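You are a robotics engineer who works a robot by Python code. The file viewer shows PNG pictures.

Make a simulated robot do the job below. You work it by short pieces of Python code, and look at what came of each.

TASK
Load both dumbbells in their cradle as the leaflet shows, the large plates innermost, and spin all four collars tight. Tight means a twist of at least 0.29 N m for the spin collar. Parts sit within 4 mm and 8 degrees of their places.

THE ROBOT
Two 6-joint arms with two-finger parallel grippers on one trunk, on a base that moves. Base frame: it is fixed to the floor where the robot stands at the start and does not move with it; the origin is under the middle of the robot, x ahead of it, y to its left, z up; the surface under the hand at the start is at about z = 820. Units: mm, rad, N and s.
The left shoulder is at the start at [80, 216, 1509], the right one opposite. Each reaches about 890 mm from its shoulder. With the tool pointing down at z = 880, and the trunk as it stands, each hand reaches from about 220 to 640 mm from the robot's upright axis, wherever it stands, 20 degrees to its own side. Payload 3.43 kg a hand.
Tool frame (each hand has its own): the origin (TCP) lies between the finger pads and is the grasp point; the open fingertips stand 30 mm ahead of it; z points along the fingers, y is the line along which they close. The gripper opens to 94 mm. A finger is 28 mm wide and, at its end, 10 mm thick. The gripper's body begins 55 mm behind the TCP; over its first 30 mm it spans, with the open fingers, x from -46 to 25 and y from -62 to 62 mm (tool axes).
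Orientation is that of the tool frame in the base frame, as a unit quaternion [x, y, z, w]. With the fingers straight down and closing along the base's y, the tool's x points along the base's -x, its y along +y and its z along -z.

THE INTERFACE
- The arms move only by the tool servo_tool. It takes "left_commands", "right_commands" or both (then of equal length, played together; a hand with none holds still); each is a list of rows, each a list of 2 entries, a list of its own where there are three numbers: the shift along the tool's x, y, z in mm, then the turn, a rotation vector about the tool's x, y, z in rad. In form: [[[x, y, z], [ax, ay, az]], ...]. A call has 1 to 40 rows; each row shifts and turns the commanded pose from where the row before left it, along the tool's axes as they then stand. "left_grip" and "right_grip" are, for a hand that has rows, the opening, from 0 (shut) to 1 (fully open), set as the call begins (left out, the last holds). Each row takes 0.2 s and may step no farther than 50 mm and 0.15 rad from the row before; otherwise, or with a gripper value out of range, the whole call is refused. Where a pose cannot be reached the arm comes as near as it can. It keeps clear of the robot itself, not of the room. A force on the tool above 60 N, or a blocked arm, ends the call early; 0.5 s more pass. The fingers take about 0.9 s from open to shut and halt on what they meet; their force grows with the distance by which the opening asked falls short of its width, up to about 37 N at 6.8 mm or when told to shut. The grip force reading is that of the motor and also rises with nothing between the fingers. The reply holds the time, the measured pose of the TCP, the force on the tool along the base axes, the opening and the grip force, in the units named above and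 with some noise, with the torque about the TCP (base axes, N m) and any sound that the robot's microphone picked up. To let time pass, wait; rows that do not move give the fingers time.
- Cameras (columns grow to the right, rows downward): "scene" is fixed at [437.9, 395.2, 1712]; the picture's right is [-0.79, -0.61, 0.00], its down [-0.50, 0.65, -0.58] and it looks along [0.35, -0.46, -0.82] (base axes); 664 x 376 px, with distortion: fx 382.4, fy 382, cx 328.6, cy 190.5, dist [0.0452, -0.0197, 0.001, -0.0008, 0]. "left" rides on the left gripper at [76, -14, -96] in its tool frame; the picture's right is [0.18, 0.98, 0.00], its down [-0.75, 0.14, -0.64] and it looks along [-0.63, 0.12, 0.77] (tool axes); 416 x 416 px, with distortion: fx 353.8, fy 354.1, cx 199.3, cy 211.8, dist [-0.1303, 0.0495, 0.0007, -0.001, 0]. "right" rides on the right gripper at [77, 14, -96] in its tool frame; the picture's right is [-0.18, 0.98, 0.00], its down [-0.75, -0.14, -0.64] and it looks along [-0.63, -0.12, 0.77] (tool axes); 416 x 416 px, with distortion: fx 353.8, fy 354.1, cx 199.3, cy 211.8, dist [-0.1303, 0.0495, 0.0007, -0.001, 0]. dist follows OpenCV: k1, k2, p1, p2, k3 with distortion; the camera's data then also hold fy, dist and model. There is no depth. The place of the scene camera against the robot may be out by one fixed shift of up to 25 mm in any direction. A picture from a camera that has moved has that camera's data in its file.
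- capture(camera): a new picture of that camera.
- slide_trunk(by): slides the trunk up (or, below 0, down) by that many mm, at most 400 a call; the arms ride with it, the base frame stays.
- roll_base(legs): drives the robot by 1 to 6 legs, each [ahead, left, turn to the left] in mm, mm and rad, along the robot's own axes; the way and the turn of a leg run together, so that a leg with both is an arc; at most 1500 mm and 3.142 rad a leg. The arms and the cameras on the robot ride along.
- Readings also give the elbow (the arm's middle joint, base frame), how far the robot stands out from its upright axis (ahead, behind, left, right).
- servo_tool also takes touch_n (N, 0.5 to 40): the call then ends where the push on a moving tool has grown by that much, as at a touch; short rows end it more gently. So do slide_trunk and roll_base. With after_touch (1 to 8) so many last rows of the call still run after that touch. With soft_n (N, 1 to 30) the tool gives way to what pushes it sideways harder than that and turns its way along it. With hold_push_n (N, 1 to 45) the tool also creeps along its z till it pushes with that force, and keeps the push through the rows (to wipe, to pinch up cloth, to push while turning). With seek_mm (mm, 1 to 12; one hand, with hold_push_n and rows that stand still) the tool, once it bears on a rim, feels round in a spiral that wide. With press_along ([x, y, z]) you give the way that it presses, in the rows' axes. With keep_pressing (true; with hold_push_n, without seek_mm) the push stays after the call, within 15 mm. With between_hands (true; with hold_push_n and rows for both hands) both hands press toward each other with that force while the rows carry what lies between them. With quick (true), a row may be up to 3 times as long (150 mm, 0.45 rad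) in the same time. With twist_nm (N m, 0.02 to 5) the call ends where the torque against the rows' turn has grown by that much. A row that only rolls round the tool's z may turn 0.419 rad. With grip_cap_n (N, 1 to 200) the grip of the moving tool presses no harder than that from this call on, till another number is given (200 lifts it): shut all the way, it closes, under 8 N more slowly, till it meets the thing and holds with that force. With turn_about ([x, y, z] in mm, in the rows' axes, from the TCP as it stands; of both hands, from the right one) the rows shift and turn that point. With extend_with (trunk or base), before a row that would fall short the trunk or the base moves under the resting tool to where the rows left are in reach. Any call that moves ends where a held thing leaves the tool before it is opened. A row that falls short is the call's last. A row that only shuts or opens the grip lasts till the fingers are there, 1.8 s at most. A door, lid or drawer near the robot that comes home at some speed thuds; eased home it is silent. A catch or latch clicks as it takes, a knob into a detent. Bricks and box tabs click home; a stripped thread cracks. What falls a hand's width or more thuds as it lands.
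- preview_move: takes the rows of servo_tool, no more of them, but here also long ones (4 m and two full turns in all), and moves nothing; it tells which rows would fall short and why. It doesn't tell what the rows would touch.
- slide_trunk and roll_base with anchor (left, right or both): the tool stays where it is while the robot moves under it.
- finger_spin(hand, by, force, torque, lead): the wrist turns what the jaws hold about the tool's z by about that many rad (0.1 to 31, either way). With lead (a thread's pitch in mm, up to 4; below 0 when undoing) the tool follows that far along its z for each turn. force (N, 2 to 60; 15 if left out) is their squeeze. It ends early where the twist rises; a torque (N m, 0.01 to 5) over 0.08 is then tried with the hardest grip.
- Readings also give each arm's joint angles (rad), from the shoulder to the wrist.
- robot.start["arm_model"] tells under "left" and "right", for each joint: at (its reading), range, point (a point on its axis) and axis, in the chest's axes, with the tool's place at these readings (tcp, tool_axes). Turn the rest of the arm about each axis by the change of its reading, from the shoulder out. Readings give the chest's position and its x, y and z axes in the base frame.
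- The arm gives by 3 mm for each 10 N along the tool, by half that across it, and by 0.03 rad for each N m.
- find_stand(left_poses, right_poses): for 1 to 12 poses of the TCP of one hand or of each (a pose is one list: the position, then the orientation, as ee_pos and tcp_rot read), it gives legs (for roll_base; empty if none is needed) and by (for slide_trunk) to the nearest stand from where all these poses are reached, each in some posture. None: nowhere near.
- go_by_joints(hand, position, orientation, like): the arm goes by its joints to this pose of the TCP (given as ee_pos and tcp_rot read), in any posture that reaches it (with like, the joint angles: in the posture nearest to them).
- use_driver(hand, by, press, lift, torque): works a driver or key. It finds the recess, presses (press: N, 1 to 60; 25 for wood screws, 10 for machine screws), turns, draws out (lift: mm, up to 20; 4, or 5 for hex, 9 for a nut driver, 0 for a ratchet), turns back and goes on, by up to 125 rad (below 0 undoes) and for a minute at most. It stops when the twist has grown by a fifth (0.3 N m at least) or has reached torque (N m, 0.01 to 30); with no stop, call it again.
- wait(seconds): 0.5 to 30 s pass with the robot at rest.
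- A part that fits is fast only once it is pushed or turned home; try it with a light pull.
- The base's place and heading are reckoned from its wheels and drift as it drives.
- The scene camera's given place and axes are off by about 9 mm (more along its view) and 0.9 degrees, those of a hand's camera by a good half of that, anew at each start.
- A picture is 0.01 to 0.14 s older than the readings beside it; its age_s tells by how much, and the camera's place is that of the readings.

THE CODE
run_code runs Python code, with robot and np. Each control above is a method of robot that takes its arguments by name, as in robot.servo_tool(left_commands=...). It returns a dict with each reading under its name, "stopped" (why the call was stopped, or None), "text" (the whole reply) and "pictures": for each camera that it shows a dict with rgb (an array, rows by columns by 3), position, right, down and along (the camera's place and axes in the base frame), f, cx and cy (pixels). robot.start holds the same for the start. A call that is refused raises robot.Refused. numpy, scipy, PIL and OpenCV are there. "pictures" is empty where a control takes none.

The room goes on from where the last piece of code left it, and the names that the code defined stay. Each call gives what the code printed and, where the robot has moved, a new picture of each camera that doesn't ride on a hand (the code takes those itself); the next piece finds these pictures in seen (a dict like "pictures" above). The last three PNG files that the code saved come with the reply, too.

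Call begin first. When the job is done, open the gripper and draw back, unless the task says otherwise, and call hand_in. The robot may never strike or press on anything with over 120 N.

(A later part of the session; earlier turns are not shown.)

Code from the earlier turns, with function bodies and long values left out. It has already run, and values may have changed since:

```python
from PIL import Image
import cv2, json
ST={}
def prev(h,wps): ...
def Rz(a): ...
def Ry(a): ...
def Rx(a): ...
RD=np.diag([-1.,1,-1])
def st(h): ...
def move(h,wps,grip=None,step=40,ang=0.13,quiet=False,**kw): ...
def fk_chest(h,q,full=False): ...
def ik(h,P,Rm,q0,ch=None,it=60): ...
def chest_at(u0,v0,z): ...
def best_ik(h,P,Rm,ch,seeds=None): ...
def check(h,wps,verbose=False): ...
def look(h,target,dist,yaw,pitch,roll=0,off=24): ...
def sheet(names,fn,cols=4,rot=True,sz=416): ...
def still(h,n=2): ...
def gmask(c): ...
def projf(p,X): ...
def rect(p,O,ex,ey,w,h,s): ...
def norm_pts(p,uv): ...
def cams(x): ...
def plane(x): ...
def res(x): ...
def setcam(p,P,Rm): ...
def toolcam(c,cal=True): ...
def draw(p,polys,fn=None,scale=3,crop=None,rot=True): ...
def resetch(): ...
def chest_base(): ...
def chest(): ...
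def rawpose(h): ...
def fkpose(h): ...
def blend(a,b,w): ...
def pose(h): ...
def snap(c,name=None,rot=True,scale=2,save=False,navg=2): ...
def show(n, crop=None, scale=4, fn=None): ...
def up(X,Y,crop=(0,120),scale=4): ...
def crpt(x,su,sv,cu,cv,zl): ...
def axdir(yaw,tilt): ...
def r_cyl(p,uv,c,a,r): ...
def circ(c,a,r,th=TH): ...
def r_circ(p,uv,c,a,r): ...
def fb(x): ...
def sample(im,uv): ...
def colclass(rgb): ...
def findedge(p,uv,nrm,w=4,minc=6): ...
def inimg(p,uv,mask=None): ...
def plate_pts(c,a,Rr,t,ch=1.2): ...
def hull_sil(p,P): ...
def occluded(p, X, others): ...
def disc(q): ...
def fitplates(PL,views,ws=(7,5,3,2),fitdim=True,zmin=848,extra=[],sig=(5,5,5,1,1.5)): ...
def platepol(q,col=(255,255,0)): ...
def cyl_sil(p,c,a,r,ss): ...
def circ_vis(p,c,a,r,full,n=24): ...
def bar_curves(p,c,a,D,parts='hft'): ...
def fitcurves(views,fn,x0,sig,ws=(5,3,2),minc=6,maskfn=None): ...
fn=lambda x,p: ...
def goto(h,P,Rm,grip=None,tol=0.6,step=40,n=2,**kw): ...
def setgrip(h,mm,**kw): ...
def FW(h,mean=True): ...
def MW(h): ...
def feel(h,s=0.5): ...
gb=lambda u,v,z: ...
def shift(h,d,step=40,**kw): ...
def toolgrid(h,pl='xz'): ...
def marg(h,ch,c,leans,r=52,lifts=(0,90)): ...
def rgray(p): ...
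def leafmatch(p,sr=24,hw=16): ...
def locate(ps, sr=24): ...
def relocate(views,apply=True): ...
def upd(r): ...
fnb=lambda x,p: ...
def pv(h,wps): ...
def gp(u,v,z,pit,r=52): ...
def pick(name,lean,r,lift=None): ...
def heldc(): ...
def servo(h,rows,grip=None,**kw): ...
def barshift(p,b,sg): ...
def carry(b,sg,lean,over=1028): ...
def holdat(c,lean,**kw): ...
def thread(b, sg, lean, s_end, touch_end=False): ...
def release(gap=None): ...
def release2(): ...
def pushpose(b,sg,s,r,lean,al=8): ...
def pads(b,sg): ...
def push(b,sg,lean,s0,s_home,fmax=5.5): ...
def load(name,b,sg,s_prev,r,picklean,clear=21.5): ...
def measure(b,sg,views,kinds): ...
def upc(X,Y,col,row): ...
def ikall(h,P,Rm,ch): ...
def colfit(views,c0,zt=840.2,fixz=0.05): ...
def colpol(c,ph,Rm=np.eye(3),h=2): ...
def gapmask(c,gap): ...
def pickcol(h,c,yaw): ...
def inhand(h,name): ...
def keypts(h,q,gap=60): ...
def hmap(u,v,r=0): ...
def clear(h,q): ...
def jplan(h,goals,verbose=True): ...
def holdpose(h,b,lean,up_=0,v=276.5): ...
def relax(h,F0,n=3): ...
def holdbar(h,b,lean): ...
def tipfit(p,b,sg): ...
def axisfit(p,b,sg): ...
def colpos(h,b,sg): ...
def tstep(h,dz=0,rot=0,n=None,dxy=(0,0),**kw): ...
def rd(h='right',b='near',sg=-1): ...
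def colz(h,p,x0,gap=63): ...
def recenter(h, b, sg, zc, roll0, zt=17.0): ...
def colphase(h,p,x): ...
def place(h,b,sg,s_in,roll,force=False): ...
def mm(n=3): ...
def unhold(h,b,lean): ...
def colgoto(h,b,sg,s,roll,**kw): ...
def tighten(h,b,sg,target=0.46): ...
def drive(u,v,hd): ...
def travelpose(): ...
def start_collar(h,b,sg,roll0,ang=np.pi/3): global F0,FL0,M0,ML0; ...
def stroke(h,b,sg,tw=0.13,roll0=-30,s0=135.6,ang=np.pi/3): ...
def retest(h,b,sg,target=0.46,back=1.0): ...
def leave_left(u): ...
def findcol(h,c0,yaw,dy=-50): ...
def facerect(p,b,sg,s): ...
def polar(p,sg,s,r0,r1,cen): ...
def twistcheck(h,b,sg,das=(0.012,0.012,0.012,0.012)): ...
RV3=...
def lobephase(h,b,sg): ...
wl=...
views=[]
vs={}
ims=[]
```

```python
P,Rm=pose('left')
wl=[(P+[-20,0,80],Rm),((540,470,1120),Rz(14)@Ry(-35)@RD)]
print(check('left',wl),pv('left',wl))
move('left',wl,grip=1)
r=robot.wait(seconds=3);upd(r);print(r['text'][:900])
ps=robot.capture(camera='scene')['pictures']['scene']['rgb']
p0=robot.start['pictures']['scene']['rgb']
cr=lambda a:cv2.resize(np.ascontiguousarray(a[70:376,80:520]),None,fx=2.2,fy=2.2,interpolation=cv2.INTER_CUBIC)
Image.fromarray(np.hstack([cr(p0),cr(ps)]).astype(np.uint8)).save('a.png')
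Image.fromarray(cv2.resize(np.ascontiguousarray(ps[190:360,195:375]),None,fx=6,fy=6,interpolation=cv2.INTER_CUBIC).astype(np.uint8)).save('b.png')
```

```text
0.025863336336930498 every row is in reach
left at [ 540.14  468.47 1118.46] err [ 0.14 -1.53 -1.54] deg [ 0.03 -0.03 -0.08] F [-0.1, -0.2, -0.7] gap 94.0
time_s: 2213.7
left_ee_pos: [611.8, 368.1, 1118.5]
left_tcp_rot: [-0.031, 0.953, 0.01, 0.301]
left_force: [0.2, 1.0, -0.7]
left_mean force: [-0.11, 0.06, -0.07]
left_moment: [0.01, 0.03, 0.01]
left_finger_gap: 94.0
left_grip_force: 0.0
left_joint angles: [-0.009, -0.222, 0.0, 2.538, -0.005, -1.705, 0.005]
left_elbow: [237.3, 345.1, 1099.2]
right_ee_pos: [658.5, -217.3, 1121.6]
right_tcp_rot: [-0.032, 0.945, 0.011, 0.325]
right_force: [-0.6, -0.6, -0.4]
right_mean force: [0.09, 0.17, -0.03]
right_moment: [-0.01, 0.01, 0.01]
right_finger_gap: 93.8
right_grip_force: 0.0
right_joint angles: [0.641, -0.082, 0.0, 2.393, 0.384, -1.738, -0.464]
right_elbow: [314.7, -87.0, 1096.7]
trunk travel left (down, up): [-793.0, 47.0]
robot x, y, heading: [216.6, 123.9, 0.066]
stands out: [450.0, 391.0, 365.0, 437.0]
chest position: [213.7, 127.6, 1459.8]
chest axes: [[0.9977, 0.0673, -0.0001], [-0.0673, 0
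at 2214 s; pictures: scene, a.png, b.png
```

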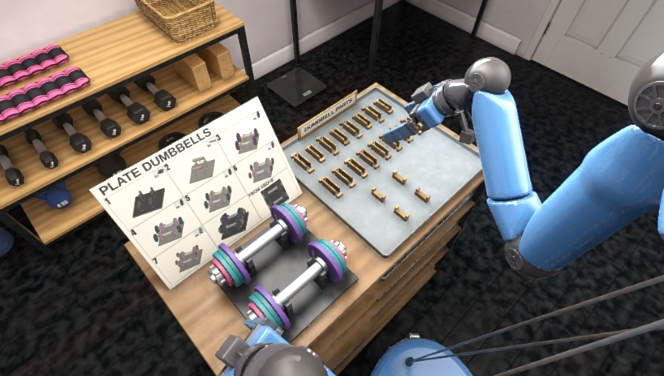

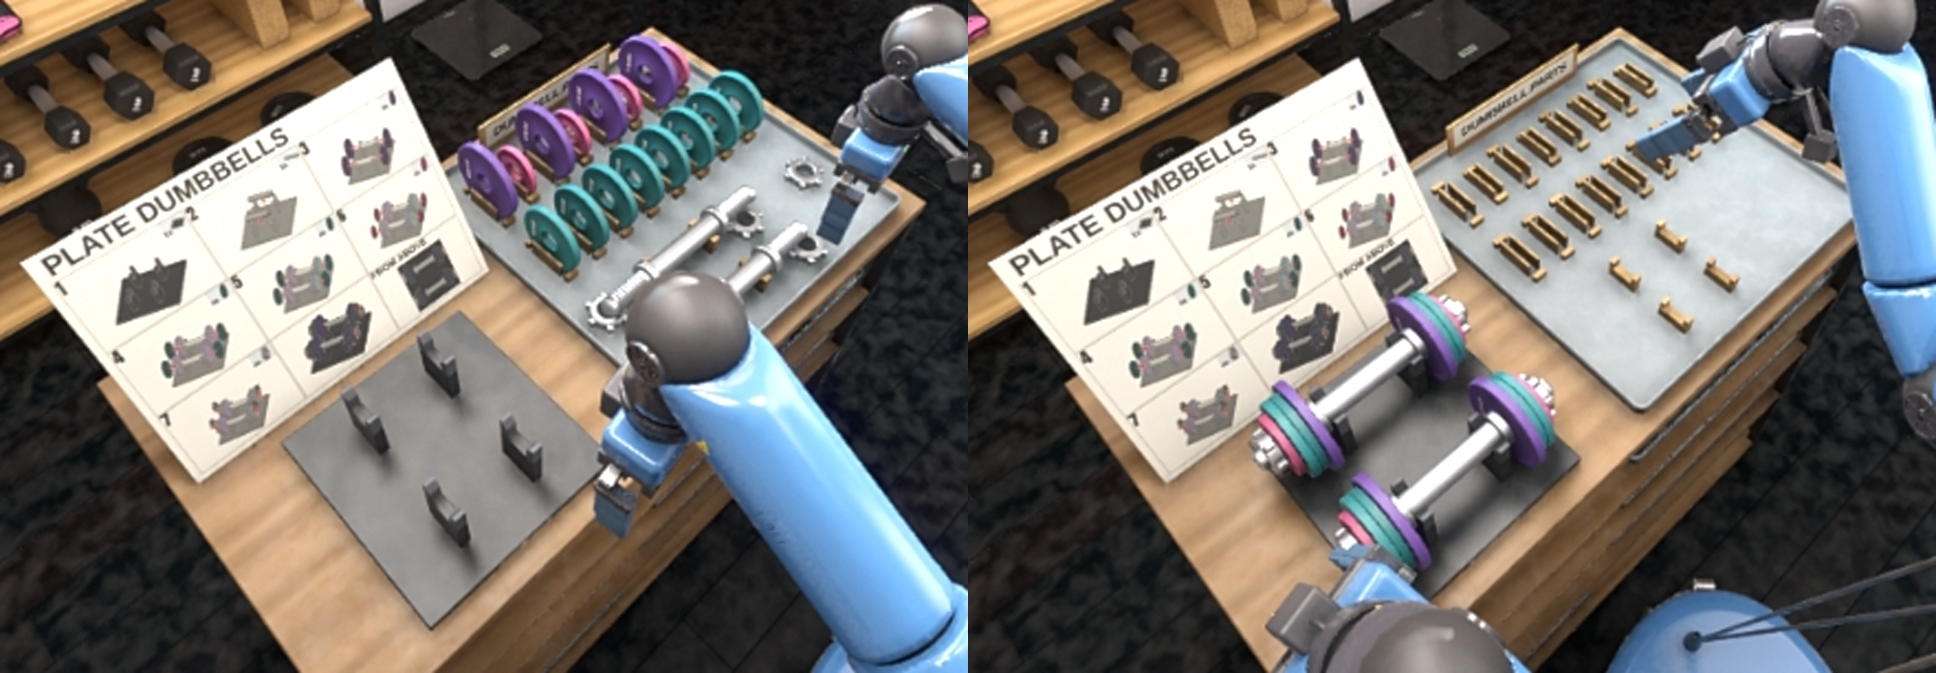

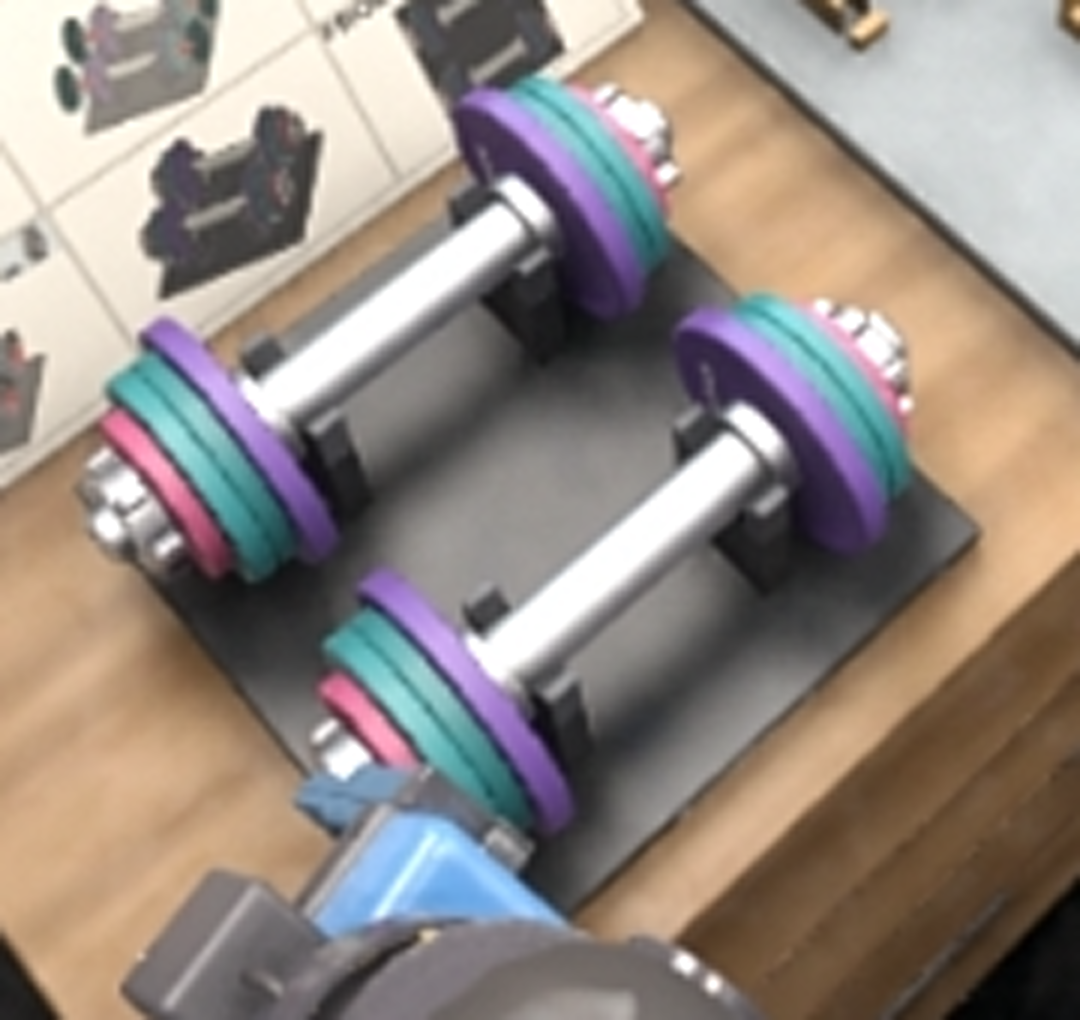

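```python
r=robot.roll_base(legs=[[-150,0,0]]);upd(r);print(r['stopped'],ST['robot x, y, heading'],ST['left_finger_gap'],ST['right_finger_gap'])
ps=robot.capture(camera='scene')['pictures']['scene']['rgb']
Image.fromarray(cv2.resize(np.ascontiguousarray(ps[190:360,195:375]),None,fx=6,fy=6,interpolation=cv2.INTER_CUBIC).astype(np.uint8)).save('b.png')
```

```text
(chest moved [-151.43  -12.22    0.83] )
None [64.3, 117.9, 0.065] 94.0 93.8
at 2216 s; pictures: scene, b.png
```

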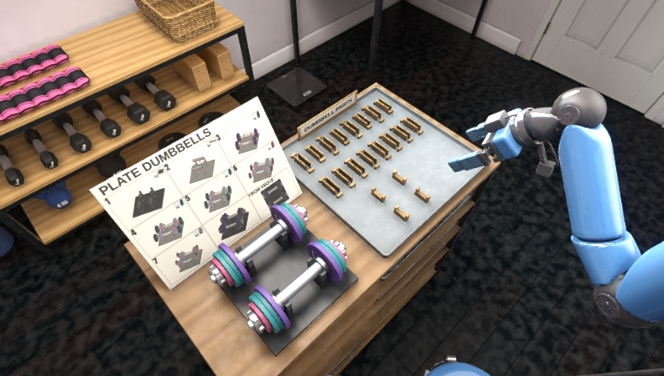

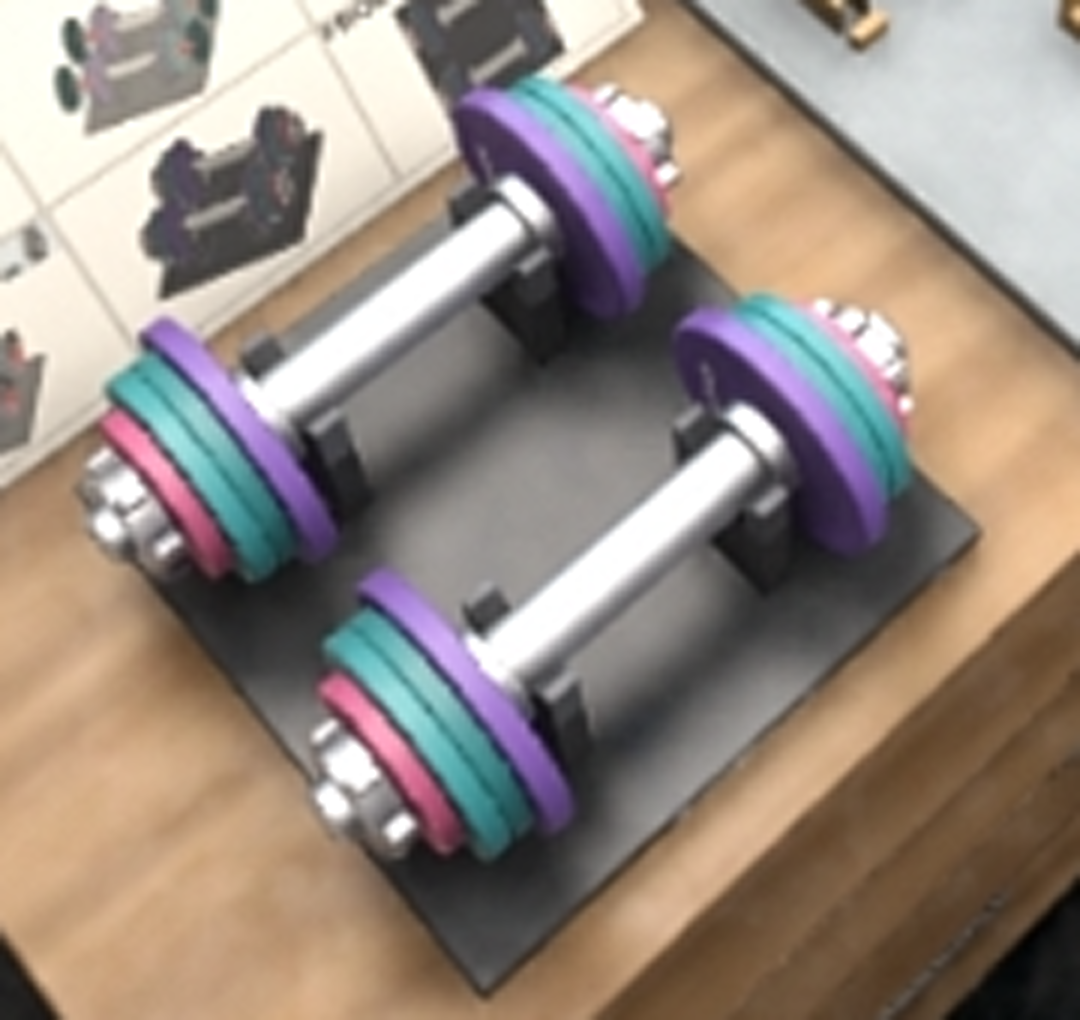

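Request:
hand_in()

```text
Handed in.
```

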